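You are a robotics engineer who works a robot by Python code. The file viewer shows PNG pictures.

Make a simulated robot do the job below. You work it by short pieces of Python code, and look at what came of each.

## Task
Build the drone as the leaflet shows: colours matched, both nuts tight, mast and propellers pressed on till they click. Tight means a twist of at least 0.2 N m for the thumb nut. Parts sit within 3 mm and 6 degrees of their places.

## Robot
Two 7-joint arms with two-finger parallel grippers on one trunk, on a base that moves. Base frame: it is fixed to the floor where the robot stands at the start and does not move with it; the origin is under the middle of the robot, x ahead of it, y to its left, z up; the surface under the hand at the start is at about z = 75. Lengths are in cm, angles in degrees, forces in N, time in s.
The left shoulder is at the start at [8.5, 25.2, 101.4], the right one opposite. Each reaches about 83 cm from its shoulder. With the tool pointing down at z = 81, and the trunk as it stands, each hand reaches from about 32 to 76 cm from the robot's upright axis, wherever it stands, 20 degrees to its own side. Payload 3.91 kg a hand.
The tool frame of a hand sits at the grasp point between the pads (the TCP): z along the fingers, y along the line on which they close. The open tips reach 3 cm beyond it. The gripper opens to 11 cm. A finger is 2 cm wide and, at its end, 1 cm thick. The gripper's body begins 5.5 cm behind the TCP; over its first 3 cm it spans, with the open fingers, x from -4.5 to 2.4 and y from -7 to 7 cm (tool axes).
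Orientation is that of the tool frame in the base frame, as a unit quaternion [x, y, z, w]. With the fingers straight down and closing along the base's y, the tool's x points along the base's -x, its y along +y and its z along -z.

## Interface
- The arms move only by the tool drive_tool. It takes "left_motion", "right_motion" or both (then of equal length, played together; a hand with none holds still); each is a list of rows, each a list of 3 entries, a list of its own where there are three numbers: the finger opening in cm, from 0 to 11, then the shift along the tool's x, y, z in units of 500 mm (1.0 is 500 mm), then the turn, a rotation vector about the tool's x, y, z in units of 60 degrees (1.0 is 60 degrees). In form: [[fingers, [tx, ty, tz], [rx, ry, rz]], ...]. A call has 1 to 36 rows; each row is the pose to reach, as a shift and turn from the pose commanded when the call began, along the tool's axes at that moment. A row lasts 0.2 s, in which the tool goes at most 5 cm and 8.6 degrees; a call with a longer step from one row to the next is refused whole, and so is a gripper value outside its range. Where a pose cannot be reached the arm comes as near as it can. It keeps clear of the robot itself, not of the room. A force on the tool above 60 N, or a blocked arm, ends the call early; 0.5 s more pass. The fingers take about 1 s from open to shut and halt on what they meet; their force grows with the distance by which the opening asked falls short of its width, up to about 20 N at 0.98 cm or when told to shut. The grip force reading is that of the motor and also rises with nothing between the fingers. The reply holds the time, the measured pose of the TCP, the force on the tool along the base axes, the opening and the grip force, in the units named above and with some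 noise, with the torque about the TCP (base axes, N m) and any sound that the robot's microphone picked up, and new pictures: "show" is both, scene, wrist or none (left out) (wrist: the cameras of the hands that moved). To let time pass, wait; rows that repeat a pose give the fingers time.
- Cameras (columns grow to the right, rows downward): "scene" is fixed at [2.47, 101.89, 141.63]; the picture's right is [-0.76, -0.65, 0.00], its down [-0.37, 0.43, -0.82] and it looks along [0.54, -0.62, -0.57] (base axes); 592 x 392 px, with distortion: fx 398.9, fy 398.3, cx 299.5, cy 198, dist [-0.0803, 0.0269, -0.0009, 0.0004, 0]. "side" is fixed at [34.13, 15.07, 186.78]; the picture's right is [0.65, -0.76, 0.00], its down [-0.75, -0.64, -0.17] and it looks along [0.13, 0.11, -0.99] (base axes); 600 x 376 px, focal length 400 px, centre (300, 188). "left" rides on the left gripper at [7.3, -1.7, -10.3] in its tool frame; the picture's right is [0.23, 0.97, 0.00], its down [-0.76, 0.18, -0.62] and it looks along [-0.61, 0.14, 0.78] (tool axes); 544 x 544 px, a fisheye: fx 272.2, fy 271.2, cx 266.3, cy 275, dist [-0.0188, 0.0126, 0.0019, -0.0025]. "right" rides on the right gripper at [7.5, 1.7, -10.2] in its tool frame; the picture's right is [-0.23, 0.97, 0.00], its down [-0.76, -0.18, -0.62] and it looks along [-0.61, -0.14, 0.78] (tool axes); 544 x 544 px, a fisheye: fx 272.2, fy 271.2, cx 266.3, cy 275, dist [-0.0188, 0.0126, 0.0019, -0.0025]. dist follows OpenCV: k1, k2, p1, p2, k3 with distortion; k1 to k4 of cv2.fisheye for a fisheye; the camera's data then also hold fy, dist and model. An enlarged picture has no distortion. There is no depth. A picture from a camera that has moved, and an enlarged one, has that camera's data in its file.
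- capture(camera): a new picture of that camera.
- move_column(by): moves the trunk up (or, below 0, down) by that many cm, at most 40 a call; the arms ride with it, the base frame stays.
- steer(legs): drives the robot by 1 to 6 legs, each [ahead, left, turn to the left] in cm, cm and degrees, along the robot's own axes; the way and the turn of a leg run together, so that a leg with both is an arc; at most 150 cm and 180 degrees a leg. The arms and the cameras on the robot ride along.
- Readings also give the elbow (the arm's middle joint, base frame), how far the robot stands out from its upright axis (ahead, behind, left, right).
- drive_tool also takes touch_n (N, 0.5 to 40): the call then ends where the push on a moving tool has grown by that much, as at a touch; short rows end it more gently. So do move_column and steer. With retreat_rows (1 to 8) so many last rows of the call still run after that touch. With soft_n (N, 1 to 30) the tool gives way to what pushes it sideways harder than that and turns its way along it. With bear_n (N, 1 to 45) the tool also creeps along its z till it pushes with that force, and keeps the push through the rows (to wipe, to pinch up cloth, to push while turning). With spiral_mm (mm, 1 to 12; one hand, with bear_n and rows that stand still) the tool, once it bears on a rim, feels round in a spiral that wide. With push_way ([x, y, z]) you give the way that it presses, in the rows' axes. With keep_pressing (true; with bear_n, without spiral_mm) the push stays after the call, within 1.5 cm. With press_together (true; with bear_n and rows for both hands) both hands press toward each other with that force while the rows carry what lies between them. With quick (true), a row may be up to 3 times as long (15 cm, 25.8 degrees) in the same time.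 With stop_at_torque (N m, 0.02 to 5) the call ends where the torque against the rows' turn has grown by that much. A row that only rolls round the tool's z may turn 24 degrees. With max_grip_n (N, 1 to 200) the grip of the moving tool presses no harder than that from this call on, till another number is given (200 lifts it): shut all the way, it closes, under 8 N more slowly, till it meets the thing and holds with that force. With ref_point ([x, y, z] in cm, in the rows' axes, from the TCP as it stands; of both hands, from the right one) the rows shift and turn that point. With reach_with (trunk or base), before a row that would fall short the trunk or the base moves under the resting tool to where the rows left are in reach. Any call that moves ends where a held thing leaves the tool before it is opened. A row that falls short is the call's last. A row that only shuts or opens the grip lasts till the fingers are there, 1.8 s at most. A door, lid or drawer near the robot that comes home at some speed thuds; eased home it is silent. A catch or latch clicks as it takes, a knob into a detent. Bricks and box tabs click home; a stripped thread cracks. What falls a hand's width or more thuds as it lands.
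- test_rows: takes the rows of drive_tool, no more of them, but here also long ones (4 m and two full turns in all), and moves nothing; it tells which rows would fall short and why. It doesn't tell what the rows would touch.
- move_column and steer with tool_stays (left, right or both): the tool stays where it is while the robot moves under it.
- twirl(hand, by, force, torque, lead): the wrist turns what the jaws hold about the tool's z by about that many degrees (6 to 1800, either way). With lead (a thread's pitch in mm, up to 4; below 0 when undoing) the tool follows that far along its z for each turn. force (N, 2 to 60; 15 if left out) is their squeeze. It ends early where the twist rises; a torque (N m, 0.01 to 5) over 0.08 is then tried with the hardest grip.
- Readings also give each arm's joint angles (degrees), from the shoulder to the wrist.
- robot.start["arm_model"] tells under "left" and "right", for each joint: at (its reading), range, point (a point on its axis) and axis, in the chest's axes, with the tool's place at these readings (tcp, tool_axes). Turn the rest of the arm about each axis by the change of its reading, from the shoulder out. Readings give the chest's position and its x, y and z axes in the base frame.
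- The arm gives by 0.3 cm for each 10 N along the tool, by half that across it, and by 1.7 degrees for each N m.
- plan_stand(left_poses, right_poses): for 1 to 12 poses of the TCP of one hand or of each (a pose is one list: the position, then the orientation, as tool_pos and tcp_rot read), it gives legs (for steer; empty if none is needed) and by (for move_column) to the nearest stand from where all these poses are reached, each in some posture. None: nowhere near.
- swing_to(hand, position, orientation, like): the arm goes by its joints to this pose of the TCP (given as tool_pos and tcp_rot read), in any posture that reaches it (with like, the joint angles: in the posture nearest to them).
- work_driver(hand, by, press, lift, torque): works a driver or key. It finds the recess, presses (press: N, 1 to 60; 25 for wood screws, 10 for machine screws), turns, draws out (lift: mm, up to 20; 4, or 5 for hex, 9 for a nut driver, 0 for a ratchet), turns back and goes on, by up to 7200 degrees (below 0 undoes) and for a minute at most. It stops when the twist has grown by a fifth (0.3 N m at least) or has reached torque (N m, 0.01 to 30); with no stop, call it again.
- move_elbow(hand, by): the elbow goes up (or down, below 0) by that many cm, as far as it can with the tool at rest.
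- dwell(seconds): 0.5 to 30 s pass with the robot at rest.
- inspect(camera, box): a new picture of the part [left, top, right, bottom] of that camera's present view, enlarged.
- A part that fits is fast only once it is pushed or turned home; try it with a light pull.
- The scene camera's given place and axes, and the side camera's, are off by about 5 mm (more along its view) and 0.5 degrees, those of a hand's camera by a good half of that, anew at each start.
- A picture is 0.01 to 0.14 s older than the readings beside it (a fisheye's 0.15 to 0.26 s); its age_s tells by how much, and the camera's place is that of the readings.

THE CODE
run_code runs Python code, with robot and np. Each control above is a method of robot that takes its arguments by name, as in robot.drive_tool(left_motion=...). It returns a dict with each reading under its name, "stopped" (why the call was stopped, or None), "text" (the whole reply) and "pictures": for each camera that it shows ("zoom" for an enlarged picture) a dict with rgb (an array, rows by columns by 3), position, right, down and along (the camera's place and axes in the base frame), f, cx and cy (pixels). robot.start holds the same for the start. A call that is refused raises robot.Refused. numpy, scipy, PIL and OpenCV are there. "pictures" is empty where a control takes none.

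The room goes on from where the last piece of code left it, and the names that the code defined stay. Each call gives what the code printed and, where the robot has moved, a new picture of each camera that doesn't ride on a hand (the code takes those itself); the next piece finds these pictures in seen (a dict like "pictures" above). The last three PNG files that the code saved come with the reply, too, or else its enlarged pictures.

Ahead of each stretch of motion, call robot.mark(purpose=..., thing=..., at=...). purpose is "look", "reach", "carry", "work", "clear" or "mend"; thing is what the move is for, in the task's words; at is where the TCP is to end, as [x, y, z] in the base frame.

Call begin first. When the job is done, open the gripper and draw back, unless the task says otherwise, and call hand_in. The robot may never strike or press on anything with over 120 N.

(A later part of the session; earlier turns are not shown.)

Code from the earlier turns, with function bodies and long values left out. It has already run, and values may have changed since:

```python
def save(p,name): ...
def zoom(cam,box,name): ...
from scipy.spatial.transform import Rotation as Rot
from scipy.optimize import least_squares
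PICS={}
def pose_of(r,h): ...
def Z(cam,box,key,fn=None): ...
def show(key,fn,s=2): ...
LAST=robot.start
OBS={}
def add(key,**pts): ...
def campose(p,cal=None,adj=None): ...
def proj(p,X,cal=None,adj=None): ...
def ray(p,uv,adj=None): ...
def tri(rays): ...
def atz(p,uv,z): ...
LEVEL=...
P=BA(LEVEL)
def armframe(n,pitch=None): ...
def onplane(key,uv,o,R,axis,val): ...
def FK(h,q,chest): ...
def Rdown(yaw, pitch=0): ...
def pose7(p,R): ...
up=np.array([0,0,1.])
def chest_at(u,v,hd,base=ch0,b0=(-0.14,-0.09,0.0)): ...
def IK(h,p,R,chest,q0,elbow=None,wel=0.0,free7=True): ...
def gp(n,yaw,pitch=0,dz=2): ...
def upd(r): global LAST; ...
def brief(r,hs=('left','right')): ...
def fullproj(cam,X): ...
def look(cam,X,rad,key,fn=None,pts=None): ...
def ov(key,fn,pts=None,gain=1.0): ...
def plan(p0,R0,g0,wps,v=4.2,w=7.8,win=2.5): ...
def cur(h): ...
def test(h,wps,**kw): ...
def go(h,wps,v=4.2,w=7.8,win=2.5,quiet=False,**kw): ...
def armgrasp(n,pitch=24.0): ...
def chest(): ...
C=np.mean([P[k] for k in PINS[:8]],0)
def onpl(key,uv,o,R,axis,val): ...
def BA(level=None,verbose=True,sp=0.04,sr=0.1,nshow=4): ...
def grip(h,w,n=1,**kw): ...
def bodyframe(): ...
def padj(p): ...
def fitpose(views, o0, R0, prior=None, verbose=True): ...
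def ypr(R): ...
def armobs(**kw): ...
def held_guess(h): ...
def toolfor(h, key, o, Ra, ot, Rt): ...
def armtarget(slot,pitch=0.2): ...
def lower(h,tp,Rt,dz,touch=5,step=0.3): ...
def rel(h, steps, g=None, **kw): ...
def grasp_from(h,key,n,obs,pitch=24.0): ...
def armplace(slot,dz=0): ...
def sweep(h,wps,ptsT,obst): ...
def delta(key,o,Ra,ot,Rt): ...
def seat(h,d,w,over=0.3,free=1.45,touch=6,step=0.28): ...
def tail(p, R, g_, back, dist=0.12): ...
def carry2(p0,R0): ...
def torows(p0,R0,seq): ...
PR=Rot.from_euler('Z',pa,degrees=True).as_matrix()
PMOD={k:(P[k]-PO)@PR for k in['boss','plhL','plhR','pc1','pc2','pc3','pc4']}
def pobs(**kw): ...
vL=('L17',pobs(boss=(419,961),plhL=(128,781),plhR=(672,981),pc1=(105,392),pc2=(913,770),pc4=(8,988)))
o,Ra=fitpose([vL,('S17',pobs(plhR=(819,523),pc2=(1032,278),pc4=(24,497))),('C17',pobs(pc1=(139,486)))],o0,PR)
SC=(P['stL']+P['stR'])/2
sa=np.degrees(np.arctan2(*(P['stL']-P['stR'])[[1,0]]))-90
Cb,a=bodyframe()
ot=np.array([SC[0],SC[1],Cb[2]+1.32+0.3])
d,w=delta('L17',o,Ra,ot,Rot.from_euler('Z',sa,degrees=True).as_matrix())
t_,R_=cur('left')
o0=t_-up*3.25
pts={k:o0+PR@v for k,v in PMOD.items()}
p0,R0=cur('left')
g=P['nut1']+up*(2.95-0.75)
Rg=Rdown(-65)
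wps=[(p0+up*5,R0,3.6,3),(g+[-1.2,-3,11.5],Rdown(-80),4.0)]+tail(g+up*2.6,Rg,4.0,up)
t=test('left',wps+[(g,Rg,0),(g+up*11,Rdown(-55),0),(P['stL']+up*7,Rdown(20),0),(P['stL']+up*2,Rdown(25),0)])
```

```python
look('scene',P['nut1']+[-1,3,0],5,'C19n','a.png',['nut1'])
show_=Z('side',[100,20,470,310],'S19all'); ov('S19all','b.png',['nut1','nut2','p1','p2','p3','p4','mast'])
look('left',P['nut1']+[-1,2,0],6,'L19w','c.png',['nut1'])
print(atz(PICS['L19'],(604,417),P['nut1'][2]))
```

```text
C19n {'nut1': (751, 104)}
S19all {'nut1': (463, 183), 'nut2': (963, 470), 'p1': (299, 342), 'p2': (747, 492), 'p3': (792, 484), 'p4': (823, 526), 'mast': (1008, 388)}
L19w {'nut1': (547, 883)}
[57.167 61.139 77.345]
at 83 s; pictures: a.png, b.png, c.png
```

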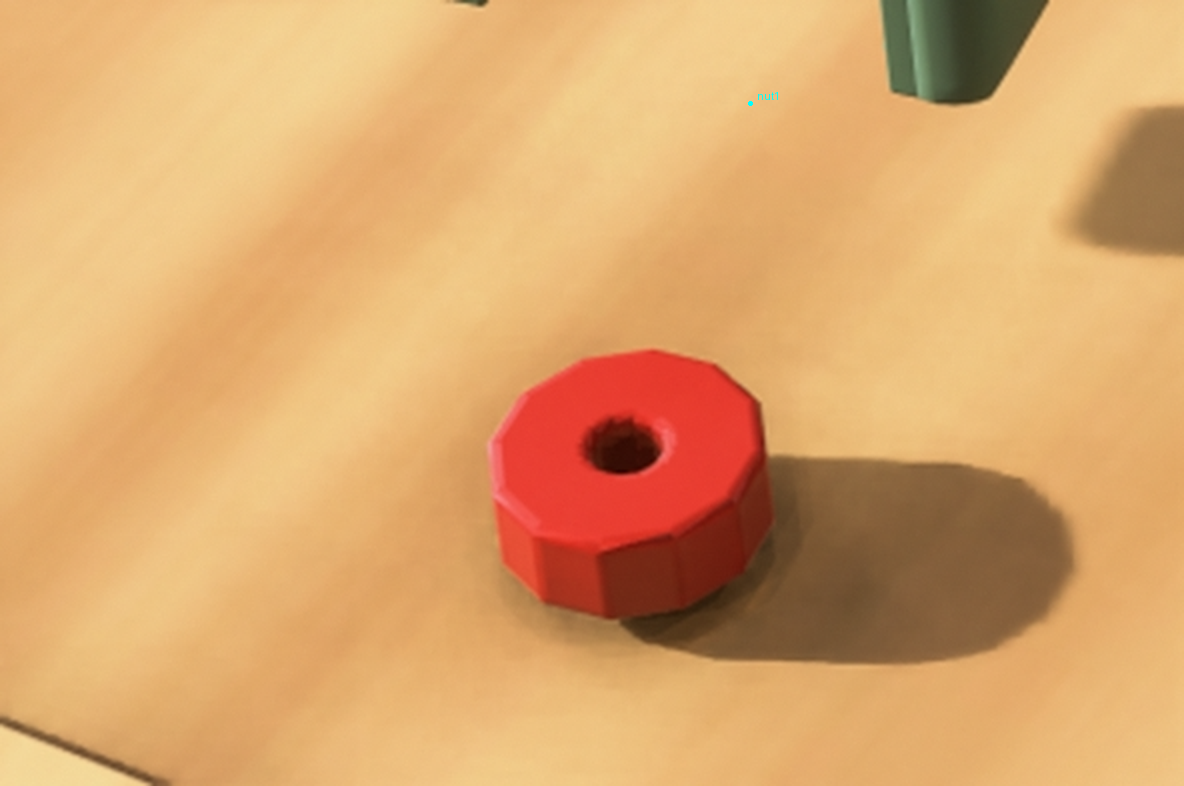

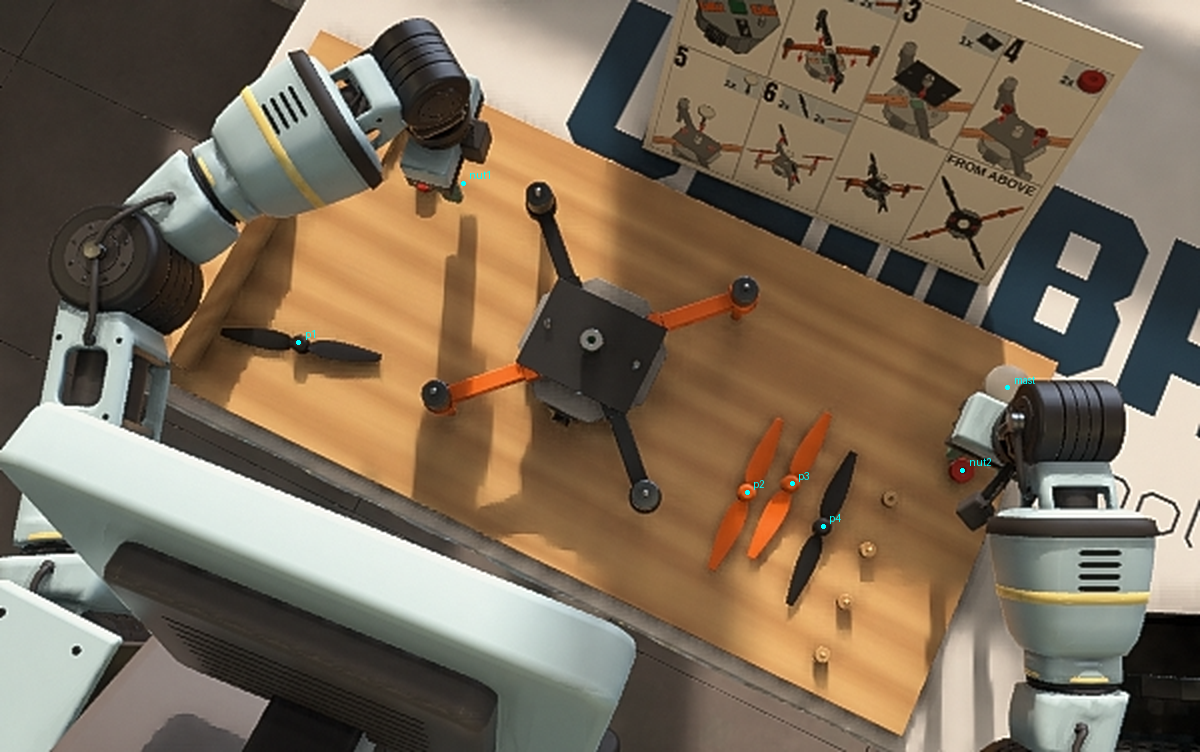

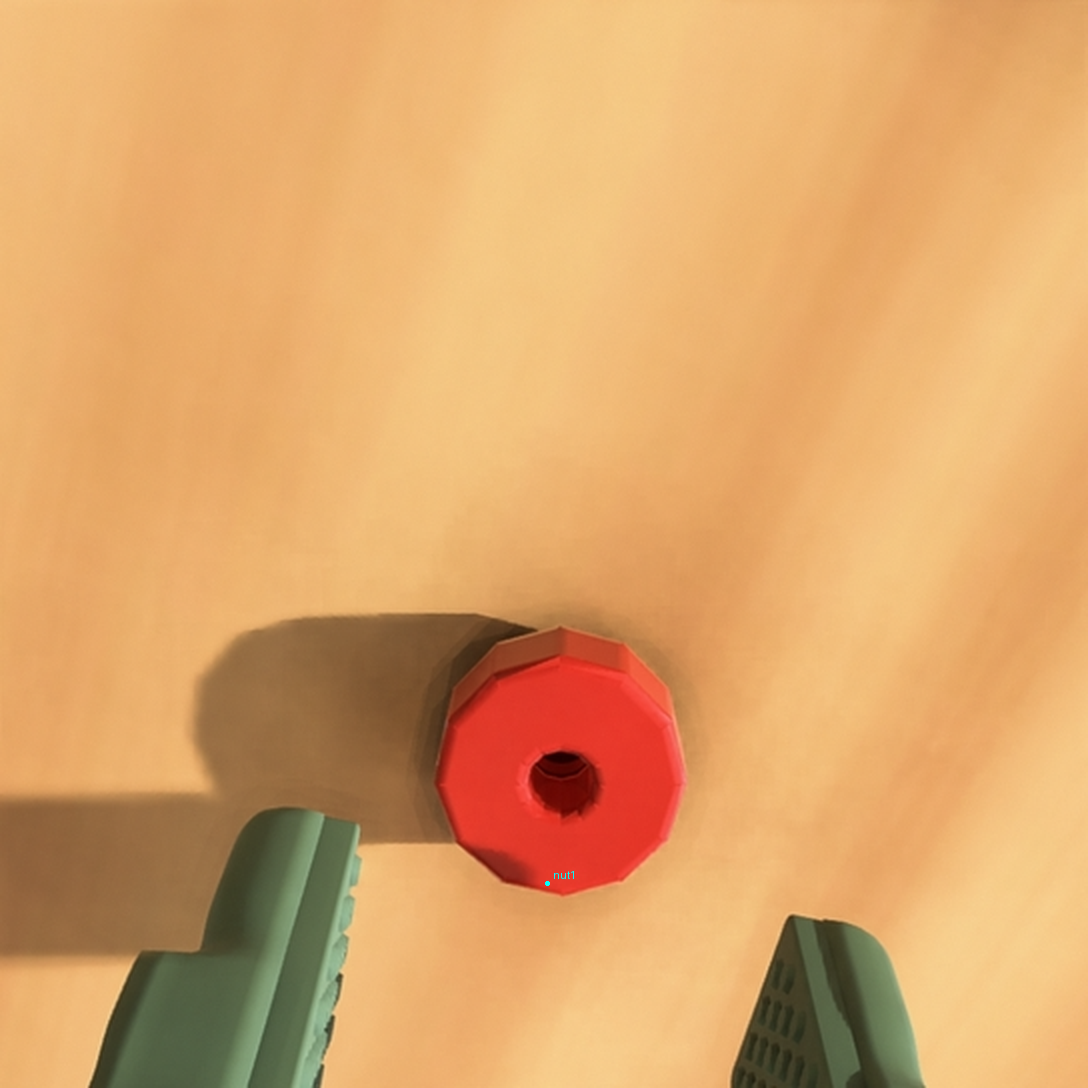

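```python
print('scene, before',atz(PICS['C19n'],(627,446),P['nut1'][2]),PICS['C19n']['age_s'],PICS['L19w']['age_s'])
r=upd(robot.dwell(seconds=0.5)); brief(r,['left'])
look('scene',P['nut1']+[-2,4,0],5,'C20n','a.png',['nut1'])
look('left',P['nut1']+[-2,4,0],5,'L20n','b.png',['nut1']);
```

```text
scene, before [55.147 63.943 77.345] 0.062 0.242
left pos [57.81 60.17 82.11] yaw -65.25 z [-0.002  0.001 -1.   ] w 3.99 gf 0.0 F [0.0, 0.1, 0.0] T [0.01, 0.04, 0.0] 
   q [122.4, 28.6, -84.6, 62.8, 86.0, -92.6, -46.5] elbow [27.64, 67.19, 100.07]
t 83.8 stopped None []
C20n {}
L20n {}
at 84 s; pictures: scene, side, a.png, b.png
```

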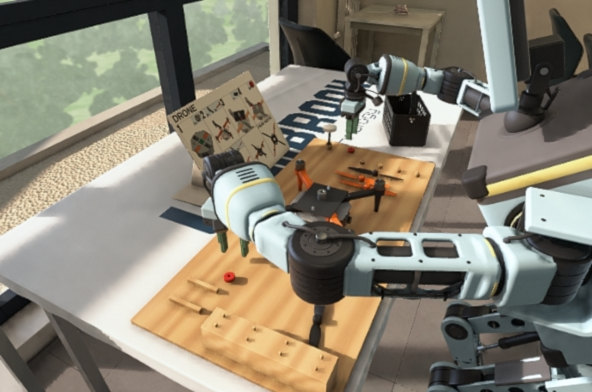

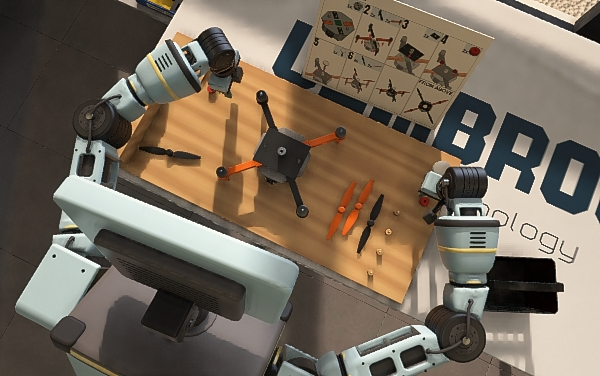

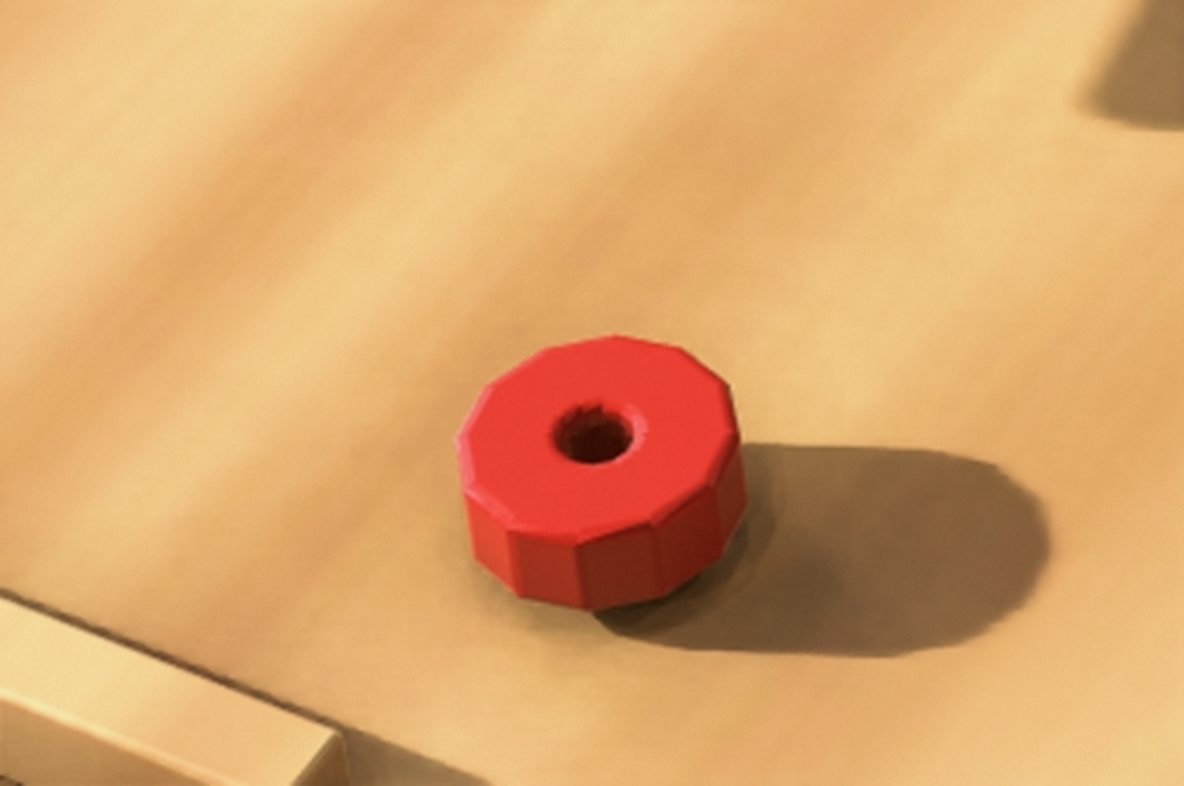

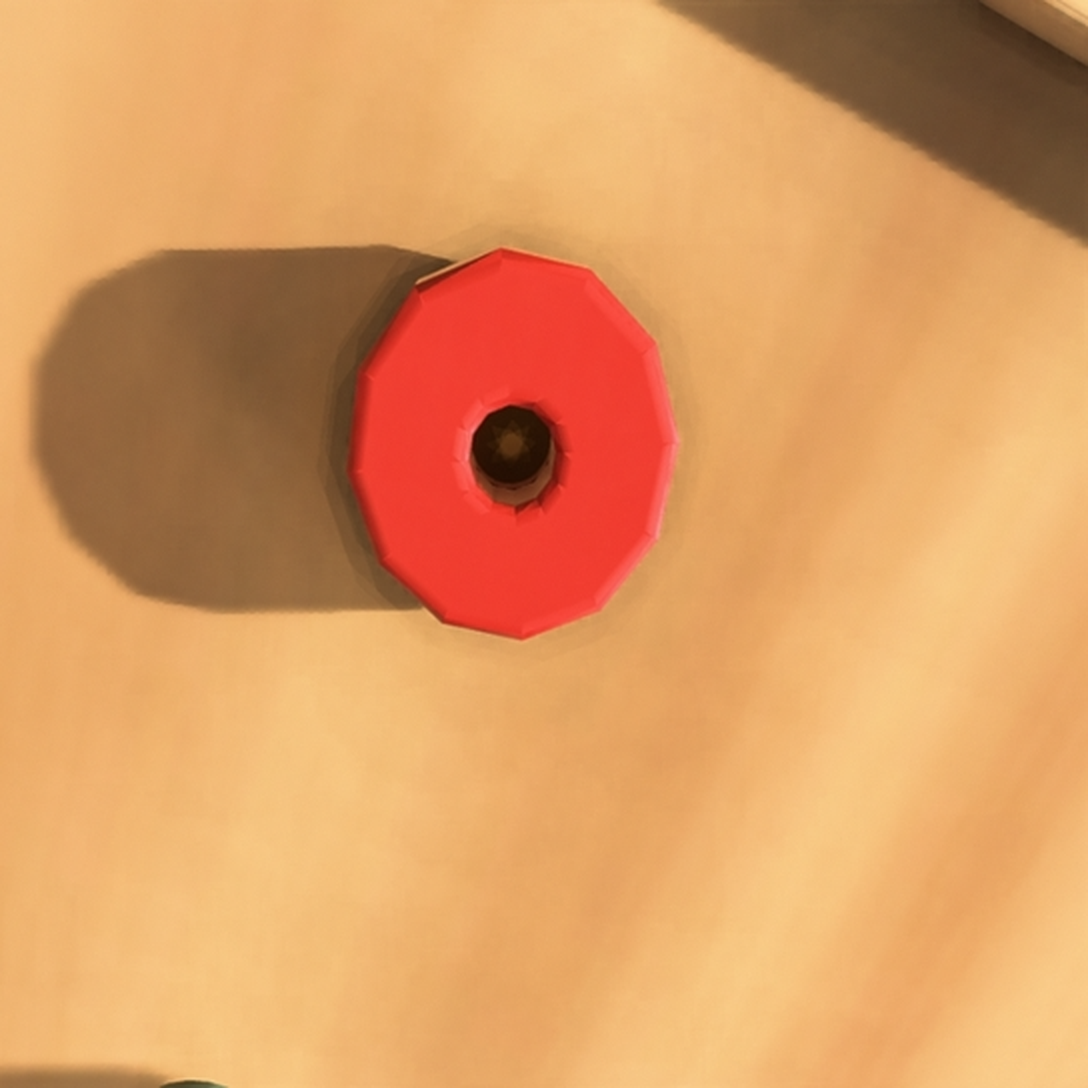

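```python
zn=P['nut1'][2]
print(atz(PICS['C20n'],(598,430),zn),atz(PICS['L20n'],(514,458),zn),tri([ray(PICS['C20n'],(598,430)),ray(PICS['L20n'],(514,458))]))
V=np.array([atz(PICS['L20n'],uv,zn-0.08) for uv in [(502,250),(592,269),(657,341),(679,441),(661,537),(600,611),(523,639),(442,622),(377,560),(348,474),(360,373),(416,288)]])
nc=V.mean(0); print(nc,np.linalg.norm(V-nc,axis=1)); an=np.degrees(np.arctan2(*(V-nc)[:,[1,0]].T)); print(an%30)
c_,d_=ray(PICS['C20n'],(579,544)); top=atz(PICS['C20n'],(579,544),zn-0.08); c_,d_=ray(PICS['C20n'],(585,609)); s=np.linalg.norm((top-c_)[:2])/np.linalg.norm(d_[:2]); print('side bottom z',(c_+d_*s)[2],zn)
print('rib corner',atz(PICS['C20n'],(336,730),77.2),atz(PICS['C20n'],(3,594),77.2))
add('S19',B=(528,347),q2=(974,286),q4=(87,476)); add('C19',B=(576,265),q1=(185,471),q2=(468,140),q3=(937,261),q4=(693,618))
print('boss',tri([ray(PICS['S19'],(528,347)),ray(PICS['C19'],(576,265))]),[tri([ray(PICS['S19'],OBS['S19'][k]),ray(PICS['C19'],OBS['C19'][k])]) for k in['q2','q4']])
```

```text
[54.402 65.079 77.345] [54.369 65.152 77.345] [54.351 65.141 77.421]
[54.362 65.149 77.265] [1.3   1.316 1.315 1.299 1.319 1.309 1.301 1.305 1.311 1.306 1.294 1.296]
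[11.867 11.908 12.331 12.356 13.007 11.593 11.99  11.517 10.952 12.985 12.934 12.159]
side bottom z 76.43619511035905 77.34504416336522
rib corner [53.476 68.904 77.2  ] [56.983 69.835 77.2  ]
boss [52.1   35.673 85.938] [array([58.508, 30.918, 83.717]), array([45.631, 40.425, 83.733])]
at 84 s; pictures: none, as the robot has not moved
```

```python
g=np.array([nc[0],nc[1],76.38+2.93]); Rg=Rdown(-63)
robot.mark(purpose='reach',thing='thumb nut (left)',at=[float(x) for x in g])
r=go('left',[(g+up*2.2,Rg,4.2,3)]+tail(g,Rg,4.0,up),win=1.5)
look('left',[nc[0],nc[1],zn],2.8,'L21','a.png',{'nut':np.array([nc[0],nc[1],zn])});
```

```text
left pos [54.21 65.21 79.35] yaw -62.93 z [ 0.002  0.003 -1.   ] w 4.04 gf 0.2 F [-0.5, -0.4, 0.1] T [-0.03, 0.02, -0.01] 
   q [118.7, 37.8, -83.7, 70.0, 84.3, -90.5, -46.3] elbow [24.05, 71.04, 98.42]
t 85.1 stopped None ["left joints allow a turn about the tool's z of: [120.0, -220.0]"]
   off aim [-0.152  0.061  0.04 ] [ 0.195 -0.12   0.07 ]
L21 {'nut': (609, 640)}
at 85 s; pictures: scene, side, a.png
```

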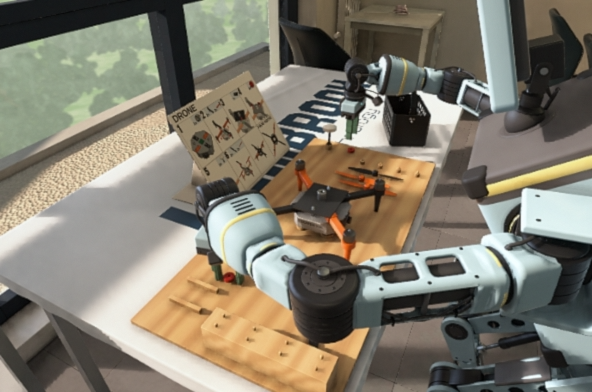

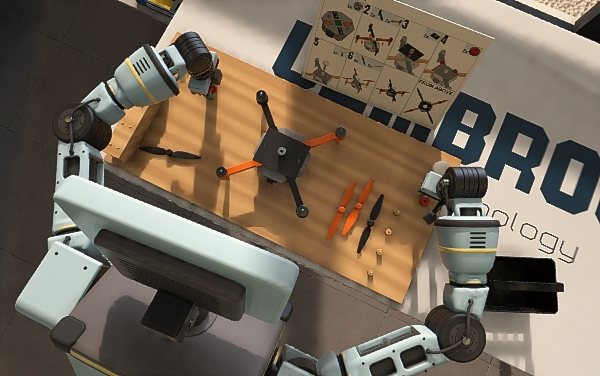

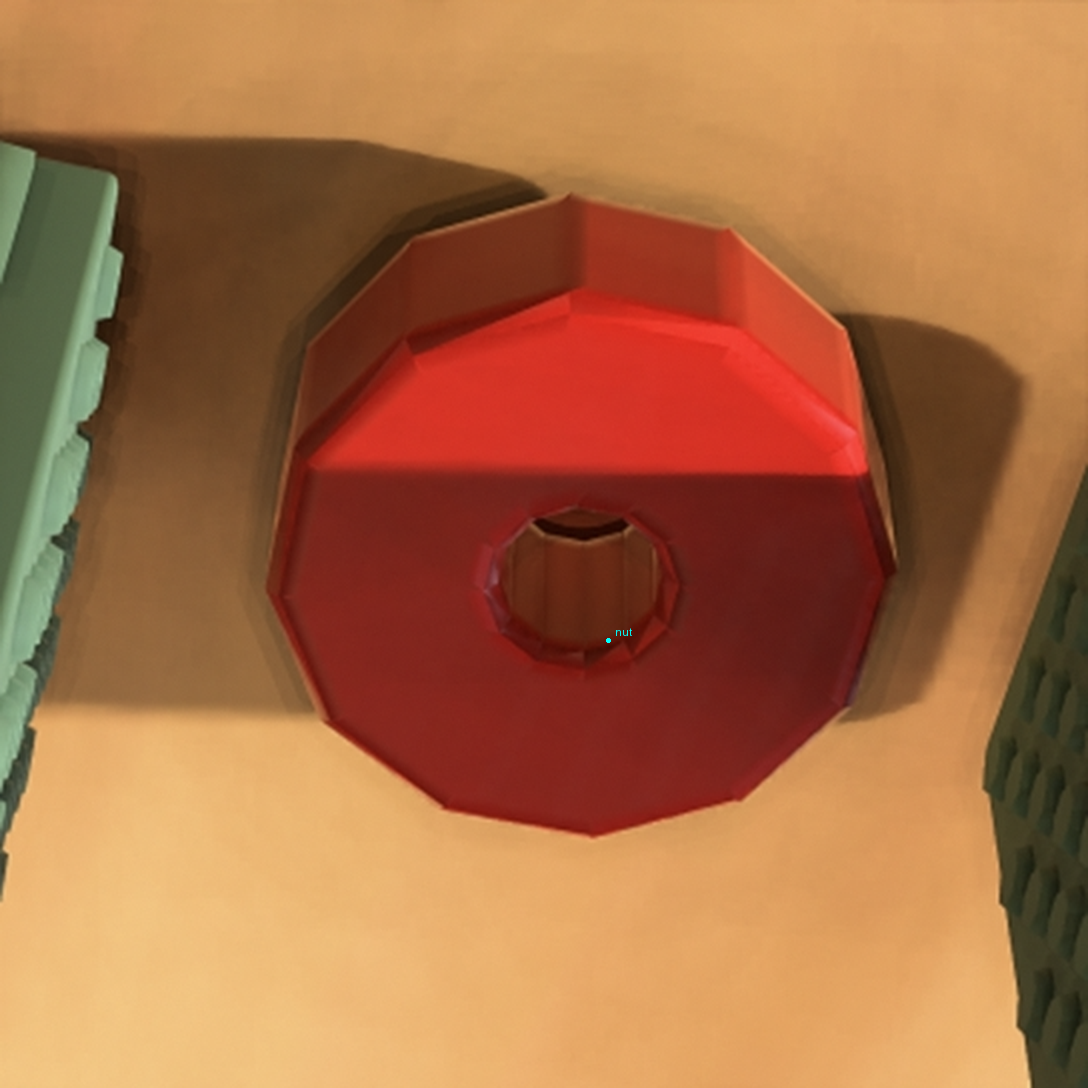

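```python
def nutfit(key,tops,bots,centre,z0=2.0,k0=None):
    # tops/bots: {index: uv} of the 12-gon's corners, index rising clockwise in the picture; gives top centre in the tool frame
    p=PICS[key]; t_,R_=p['tool']
    def f(v):
        Rn=Rot.from_rotvec([v[4],v[5],0]).as_matrix(); out=[]
        for D,dz in[(tops,0.07),(bots,0.91)]:
            for i,uv in D.items():
                a=v[3]+np.radians(30*i); out.append(proj(p,t_+R_@(v[:3]+Rn@[1.305*np.cos(a),1.305*np.sin(a),dz]))[0]-uv)
        if centre is not None: out.append(proj(p,t_+R_@v[:3])[0]-centre)
        return np.concatenate(out+[v[4:]*200])
    s=least_squares(f,[0,0,z0,np.radians(-15),0,0],loss='soft_l1',f_scale=3); print('nut in tool',s.x[:3],np.degrees(s.x[3:]),'res',np.round(s.fun)); return s.x
nutfit('L21',{0:(571,292),1:(738,326),2:(861,434),3:(893,576),4:(849,709),5:(741,800),6:(595,837),7:(444,808),8:(325,721),9:(268,590),10:(297,448),11:(408,334)},{0:(571,194),1:(731,229),2:(845,329),11:(412,239),10:(307,347)},(582,587));
```

```text
nut in tool [-0.095 -0.019  2.309] [-14.757   0.547   0.008] res [-0. -1.  1.  1. -2. -3.  6. -6.  6. -5.  1. -0. -2. -0. -3.  0. -4. -2. -1. -2. -2. -0. -1.  3.  0.  2.  1.  2.  2.  3.  2.  1.  1.  1.  0.  1.  2.  0.]
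at 85 s; pictures: none, as the robot has not moved
```

```python
p0,R0=cur('left'); s=R0@[-0.09,0,0.15]
r=rel('left',[(s,[0,0,0],3.3),(s,[0,0,0],0)])
if LAST['left_finger_force']<15: r=grip('left',0)
p0,R0=cur('left'); Rn=Rdown(45)
tp=P['stL']+up*(0.7+1.45+2.0)
wps=[(p0+up*3,R0,0,2.5),(np.array([53.5,60,90]),Rdown(-35),0),(tp+[0.3,2.5,2.2],Rdown(38),0)]+tail(tp,Rn,0,up)+[(tp,Rn,0)]
t=test('left',wps)
if 'every row' in t['text'] and 2.3<LAST['left_width']<2.7:
    robot.mark(purpose='carry',thing='thumb nut (left)',at=[float(x) for x in tp-up*0.8])
    r=go('left',wps)
    t_,R_=cur('left')
    look('left',[t_+R_@[0,0,2.5],P['stL']],2.6,'L22','a.png',['stL'])
    look('left',[C,P['stL']],6,'L22w','b.png',['stL','stR','o6','o7','o8','kon1','kon2','kbf1'])
```

```text
left pos [54.33 65.01 79.21] yaw -62.93 z [ 0.007 -0.007 -1.   ] w 2.45 gf 19.7 F [-1.2, -0.4, 0.5] T [-0.04, 0.04, 0.05] 
   q [118.5, 37.9, -83.5, 70.1, 84.5, -90.1, -46.3] elbow [23.75, 71.2, 98.2]
t 85.8 stopped None ["left joints allow a turn about the tool's z of: [120.0, -220.0]"]
   moved [ 0.12 -0.2  -0.14]
20 rows: every row is in reach
left pos [50.85 40.54 88.55] yaw 45.03 z [-0.005  0.007 -1.   ] w 2.45 gf 20.2 F [0.2, 0.6, -0.4] T [0.01, 0.0, -0.02] 
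   q [129.4, 20.2, -83.6, 88.8, 93.6, -98.4, 98.8] elbow [30.66, 62.96, 103.26]
t 90.0 stopped None ["left joints allow a turn about the tool's z of: [270.0, -70.0]"]
   off aim [ 0.037 -0.03  -0.241] [0.38  0.281 0.028]
L22 {'stL': (543, 565)}
L22w {'stL': (666, 802), 'stR': (39, 292), 'o6': (905, 286), 'o7': (871, 690), 'o8': (645, 898), 'kon1': (934, 446), 'kon2': (918, 614), 'kbf1': (555, 957)}
at 90 s; pictures: scene, side, a.png, b.png
```

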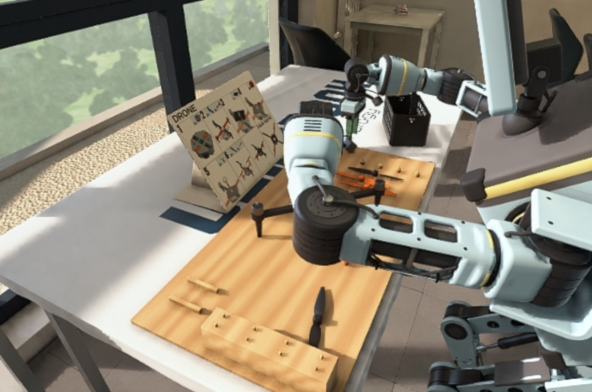

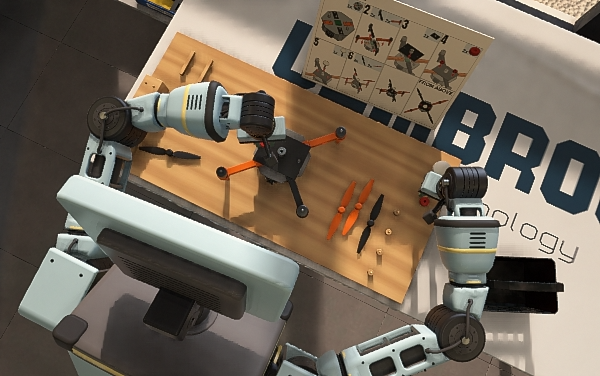

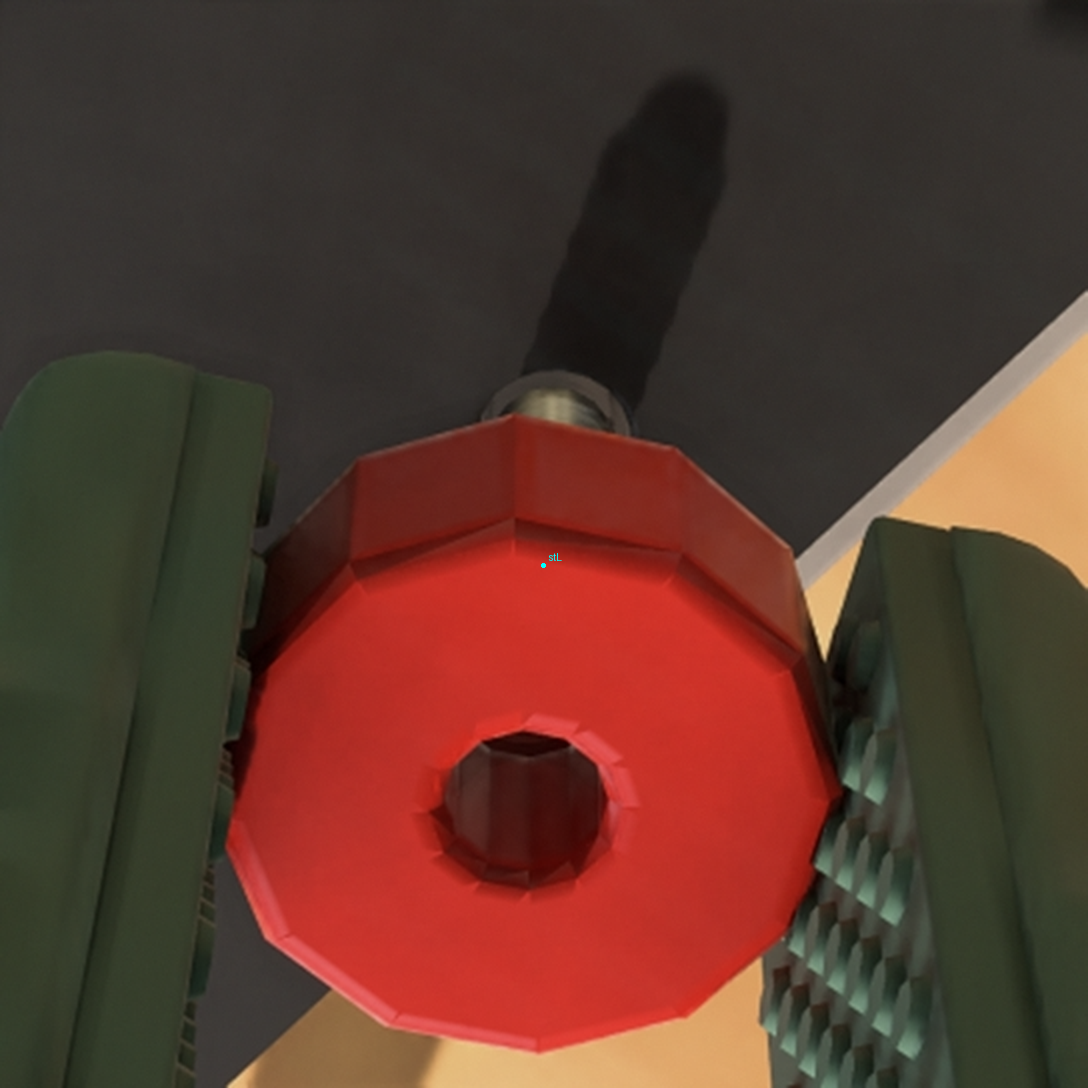

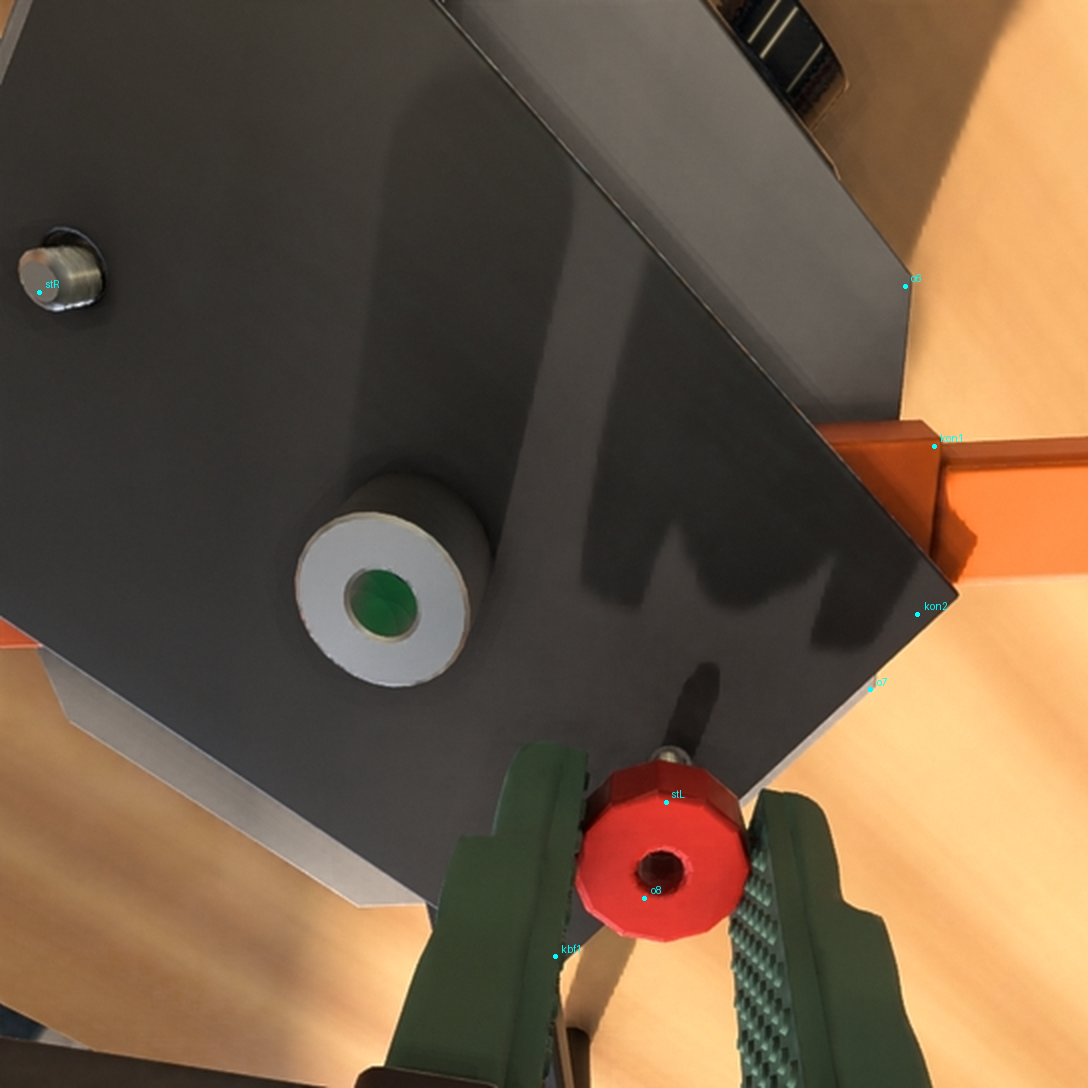

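```python
add('L22w',stR=(39,279),o6=(912,279),o7=(877,685),kon1=(941,440),B=(382,603),q4=(958,594),o1=(358,906),o2=(70,721)); PICS['L22w']['sig']=2
LEVEL.append(['q1','q2','q3','q4'])
BA(sp=0.09)
v=nutfit('L22',{0:(514,519),1:(680,554),2:(802,654),3:(838,797),4:(790,929),5:(687,1016),6:(539,1052),7:(389,1025),8:(268,939),9:(228,825),11:(351,560)},{0:(514,414),1:(674,448),2:(791,549),11:(357,460)},(526,811))
def nutdelta(key,v,stud):
    p=PICS[key]; t_,R_=p['tool']; a=padj(p); Rn=Rot.from_rotvec([v[4],v[5],0]).as_matrix(); dR=Rot.from_rotvec(a[3:]).as_matrix()
    bot=t_+a[:3]+dR@R_@(v[:3]+Rn@[0,0,1.45]); ax=dR@R_@Rn@[0,0,1]
    print('nut bottom',bot,'axis',ax,'tool z',dR@R_[:,2]); return P[stud]-bot
d=nutdelta('L22',v,'stL'); print(d)
```

```text
side [ 0.37  -0.237  0.003] [-0.032  0.302 -0.138] sd [0.155 0.152 0.148]
scene [ 0.433  0.496 -0.019] [-0.127 -0.144 -0.283] sd [0.106 0.111 0.13 ]
left [ 0.121 -0.072 -0.142] [ 0.099 -0.165  0.052] sd [0.029 0.075 0.086]
right [0.184 0.391 0.468] [-0.148 -0.236 -0.203] sd [0.027 0.077 0.086]
{'A': array([1.027, 2.915]), 'B': array([-0.849,  2.92 ])} C [52.144 35.728 83.151] deck 81.98893641738455
('left', 64.0) [-0.016 -0.099  0.042] [ 0.005 -0.008  0.022]
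('left', 70.5) [-0.12  -0.021  0.003] [ 0.003  0.012 -0.001]
('left', 76.4) [ 0.035 -0.117  0.023] [-0.018 -0.01   0.03 ]
('left', 90.0) [ 0.089  0.047 -0.029] [-0.012 -0.006  0.051]
nut in tool [ 0.035 -0.055  1.728] [-14.979   0.355   0.611] res [ -1.  -1.   1.  -1.  -0.   1.   5.  -6.   9.  -7.   0.   0.  -0.   1.  -2.  -0.  -1.  -1. -17. -15.  -2.   3.   0.   4.   1.   4.  -1.   3.   1.   2.   0.
  -1.   1.   2.]
nut bottom [50.933 40.527 85.342] axis [-0.008 -0.006 -1.   ] tool z [-0.005  0.006 -1.   ]
[-0.127  0.037 -0.691]
at 90 s; pictures: none, as the robot has not moved
```

```python
dxy=np.array([d[0],d[1],0]); w=[-0.1,-0.3,0]; z_hover=cur('left')[0][2]
dxy=dxy-np.cross(np.radians(w),-up*3.2)
r=rel('left',[(dxy-up*z,w) for z in [0.15,0.35,0.55,0.7,0.85,1.0,1.15,1.3,1.45]],touch_n=3)
t_,R_=cur('left')
look('left',[t_+R_@[0,0,2.5],P['stL']],2.6,'L23','a.png',['stL'])
look('right',P['stL'],4,'R23','b.png',['stL']);
```

```text
left pos [50.8  40.7  87.52] yaw 45.03 z [ 0.002  0.001 -1.   ] w 2.45 gf 19.5 F [0.6, -0.8, -0.3] T [0.0, 0.03, -0.02] 
   q [128.1, 20.9, -83.8, 89.8, 92.5, -97.2, 98.9] elbow [30.46, 63.56, 102.61]
t 92.5 stopped stopped in row 9 (left hand): the force on the tool changed by as much as was asked; the commanded pose now lies on the row's line, as far along as the tool got ["left joints allow a turn about the tool's z of: [270.0, -70.0]", "stopped in row 9 (left hand): the force on the tool changed by as much as was asked; the commanded pose now lies on the row's line, as far along as the tool got"]
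   moved [-0.05  0.16 -1.03]
L23 {'stL': (519, 665)}
R23 {}
at 93 s; pictures: scene, side, a.png, b.png
```

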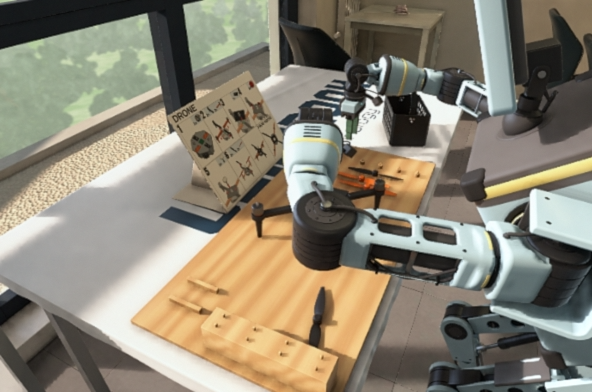

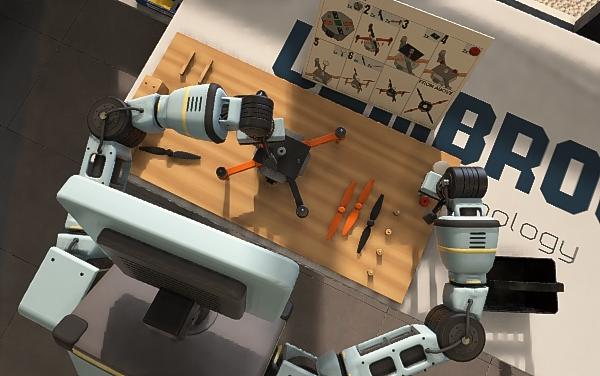

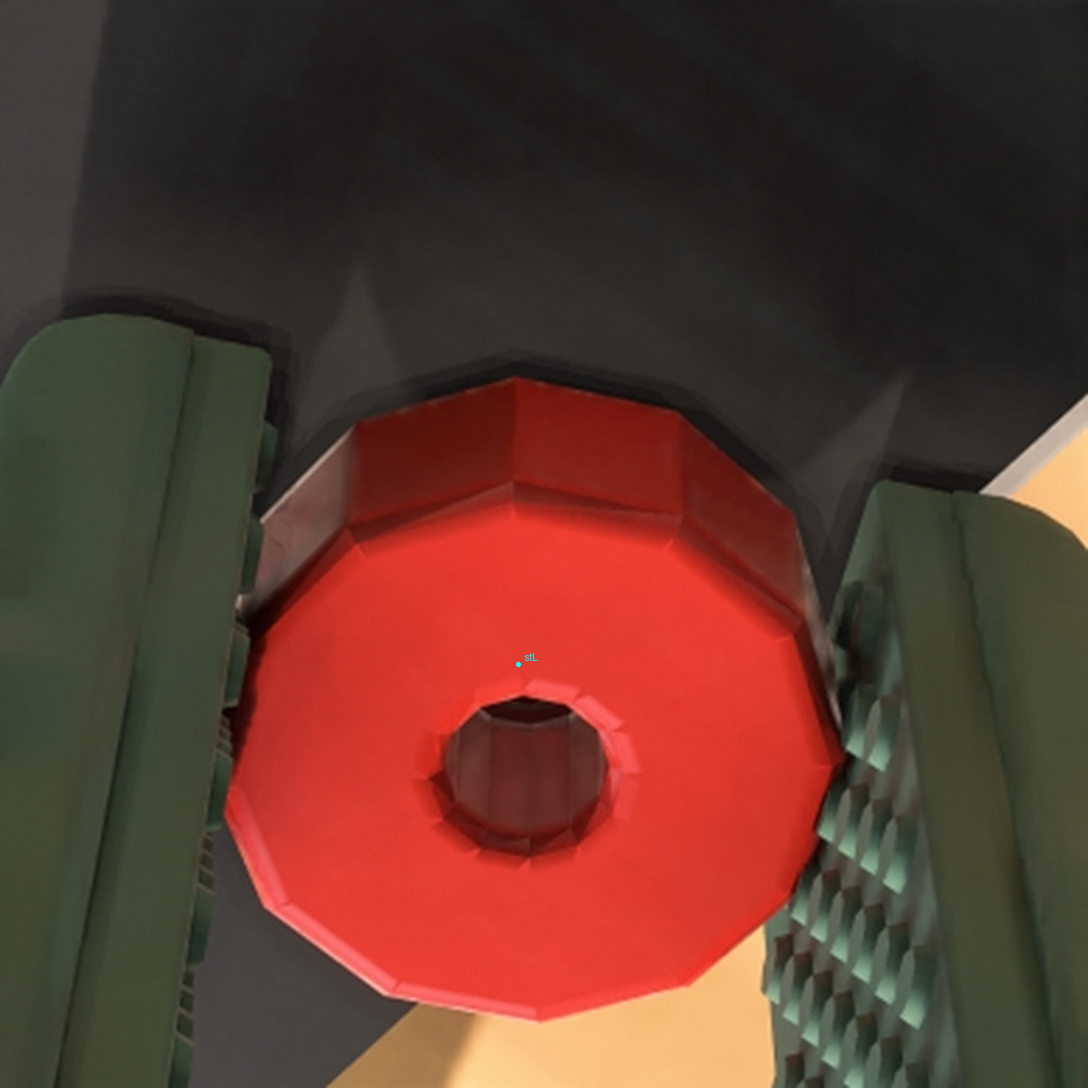

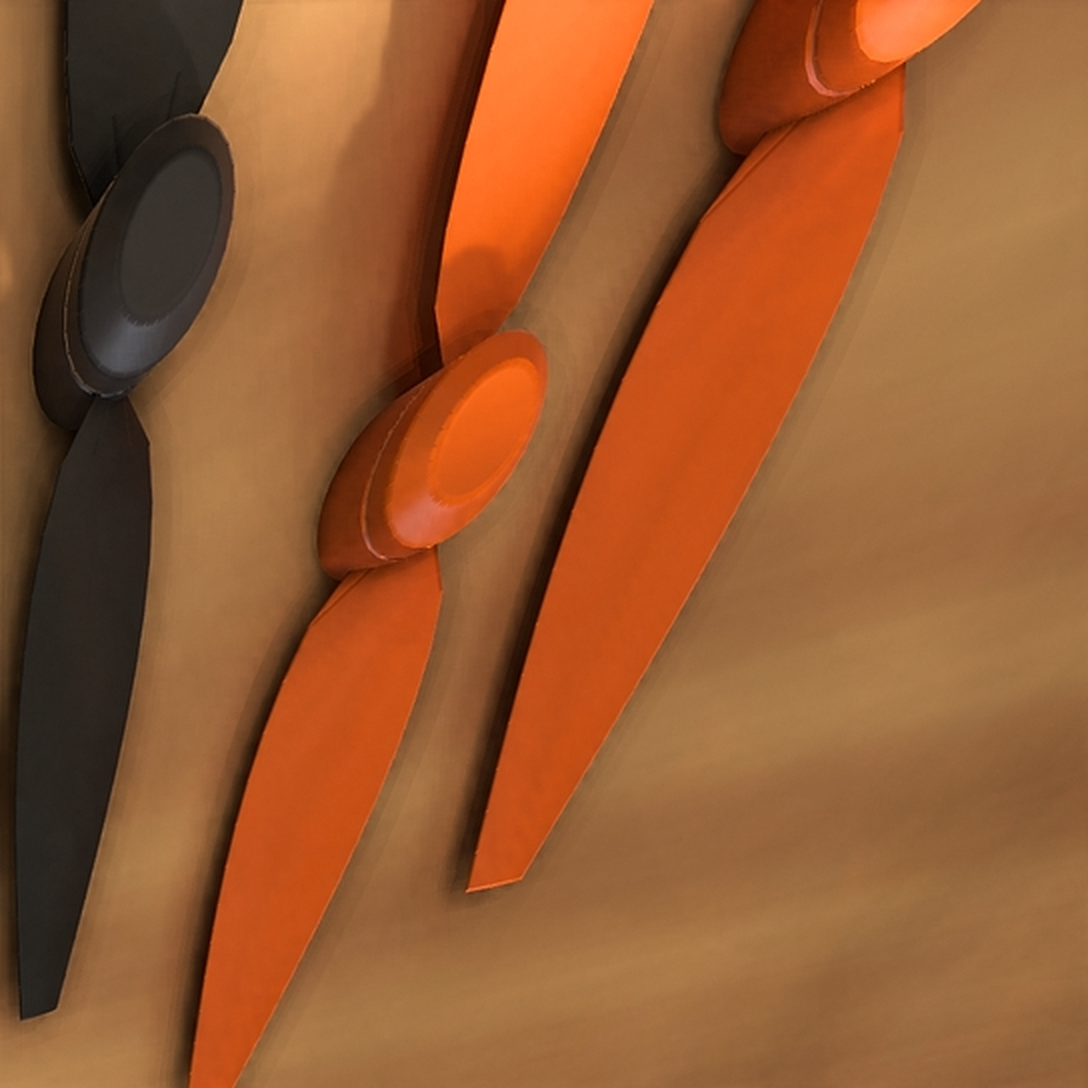

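```python
robot.mark(purpose='work',thing='thumb nut (left)',at=[float(x) for x in cur('left')[0]-up*0.5])
z0=cur('left')[0][2]
angs=[6,18]+list(np.arange(36,181,18))
rows=[[0.0,[0,0,0],[0,0,float(a)/60]] for a in angs]
r=upd(robot.drive_tool(left_motion=rows,bear_n=3,stop_at_torque=0.2)); brief(r,['left']); print(cur('left')[0][2]-z0)
t_,R_=cur('left')
look('left',[t_+R_@[0,0,2.5],P['stL']],2.6,'L24','a.png',['stL'])
look('left',[C,P['stL']],6,'L24w','b.png',['stL','stR','o6','o7','o8','o1','kon1','kon2','kbf1','B','q4']);
```

```text
left pos [50.76 40.66 87.47] yaw -134.82 z [ 0.001 -0.002 -1.   ] w 2.45 gf 20.0 F [-0.6, -0.3, 3.1] T [0.03, 0.04, 0.02] 
   q [123.7, 20.2, -77.9, 89.9, 88.4, -101.5, -80.7] elbow [30.71, 63.15, 100.02]
t 95.2 stopped None ["left joints allow a turn about the tool's z of: [90.0, -250.0]"]
-0.04999999999999716
L24 {'stL': (541, 639)}
L24w {'stL': (387, 570), 'stR': (836, 931), 'o6': (200, 812), 'o7': (144, 519), 'o8': (422, 207), 'o1': (895, 188), 'kon1': (153, 787), 'kon2': (126, 670), 'kbf1': (578, 197), 'B': (654, 838), 'q4': (98, 705)}
at 95 s; pictures: scene, side, a.png, b.png
```

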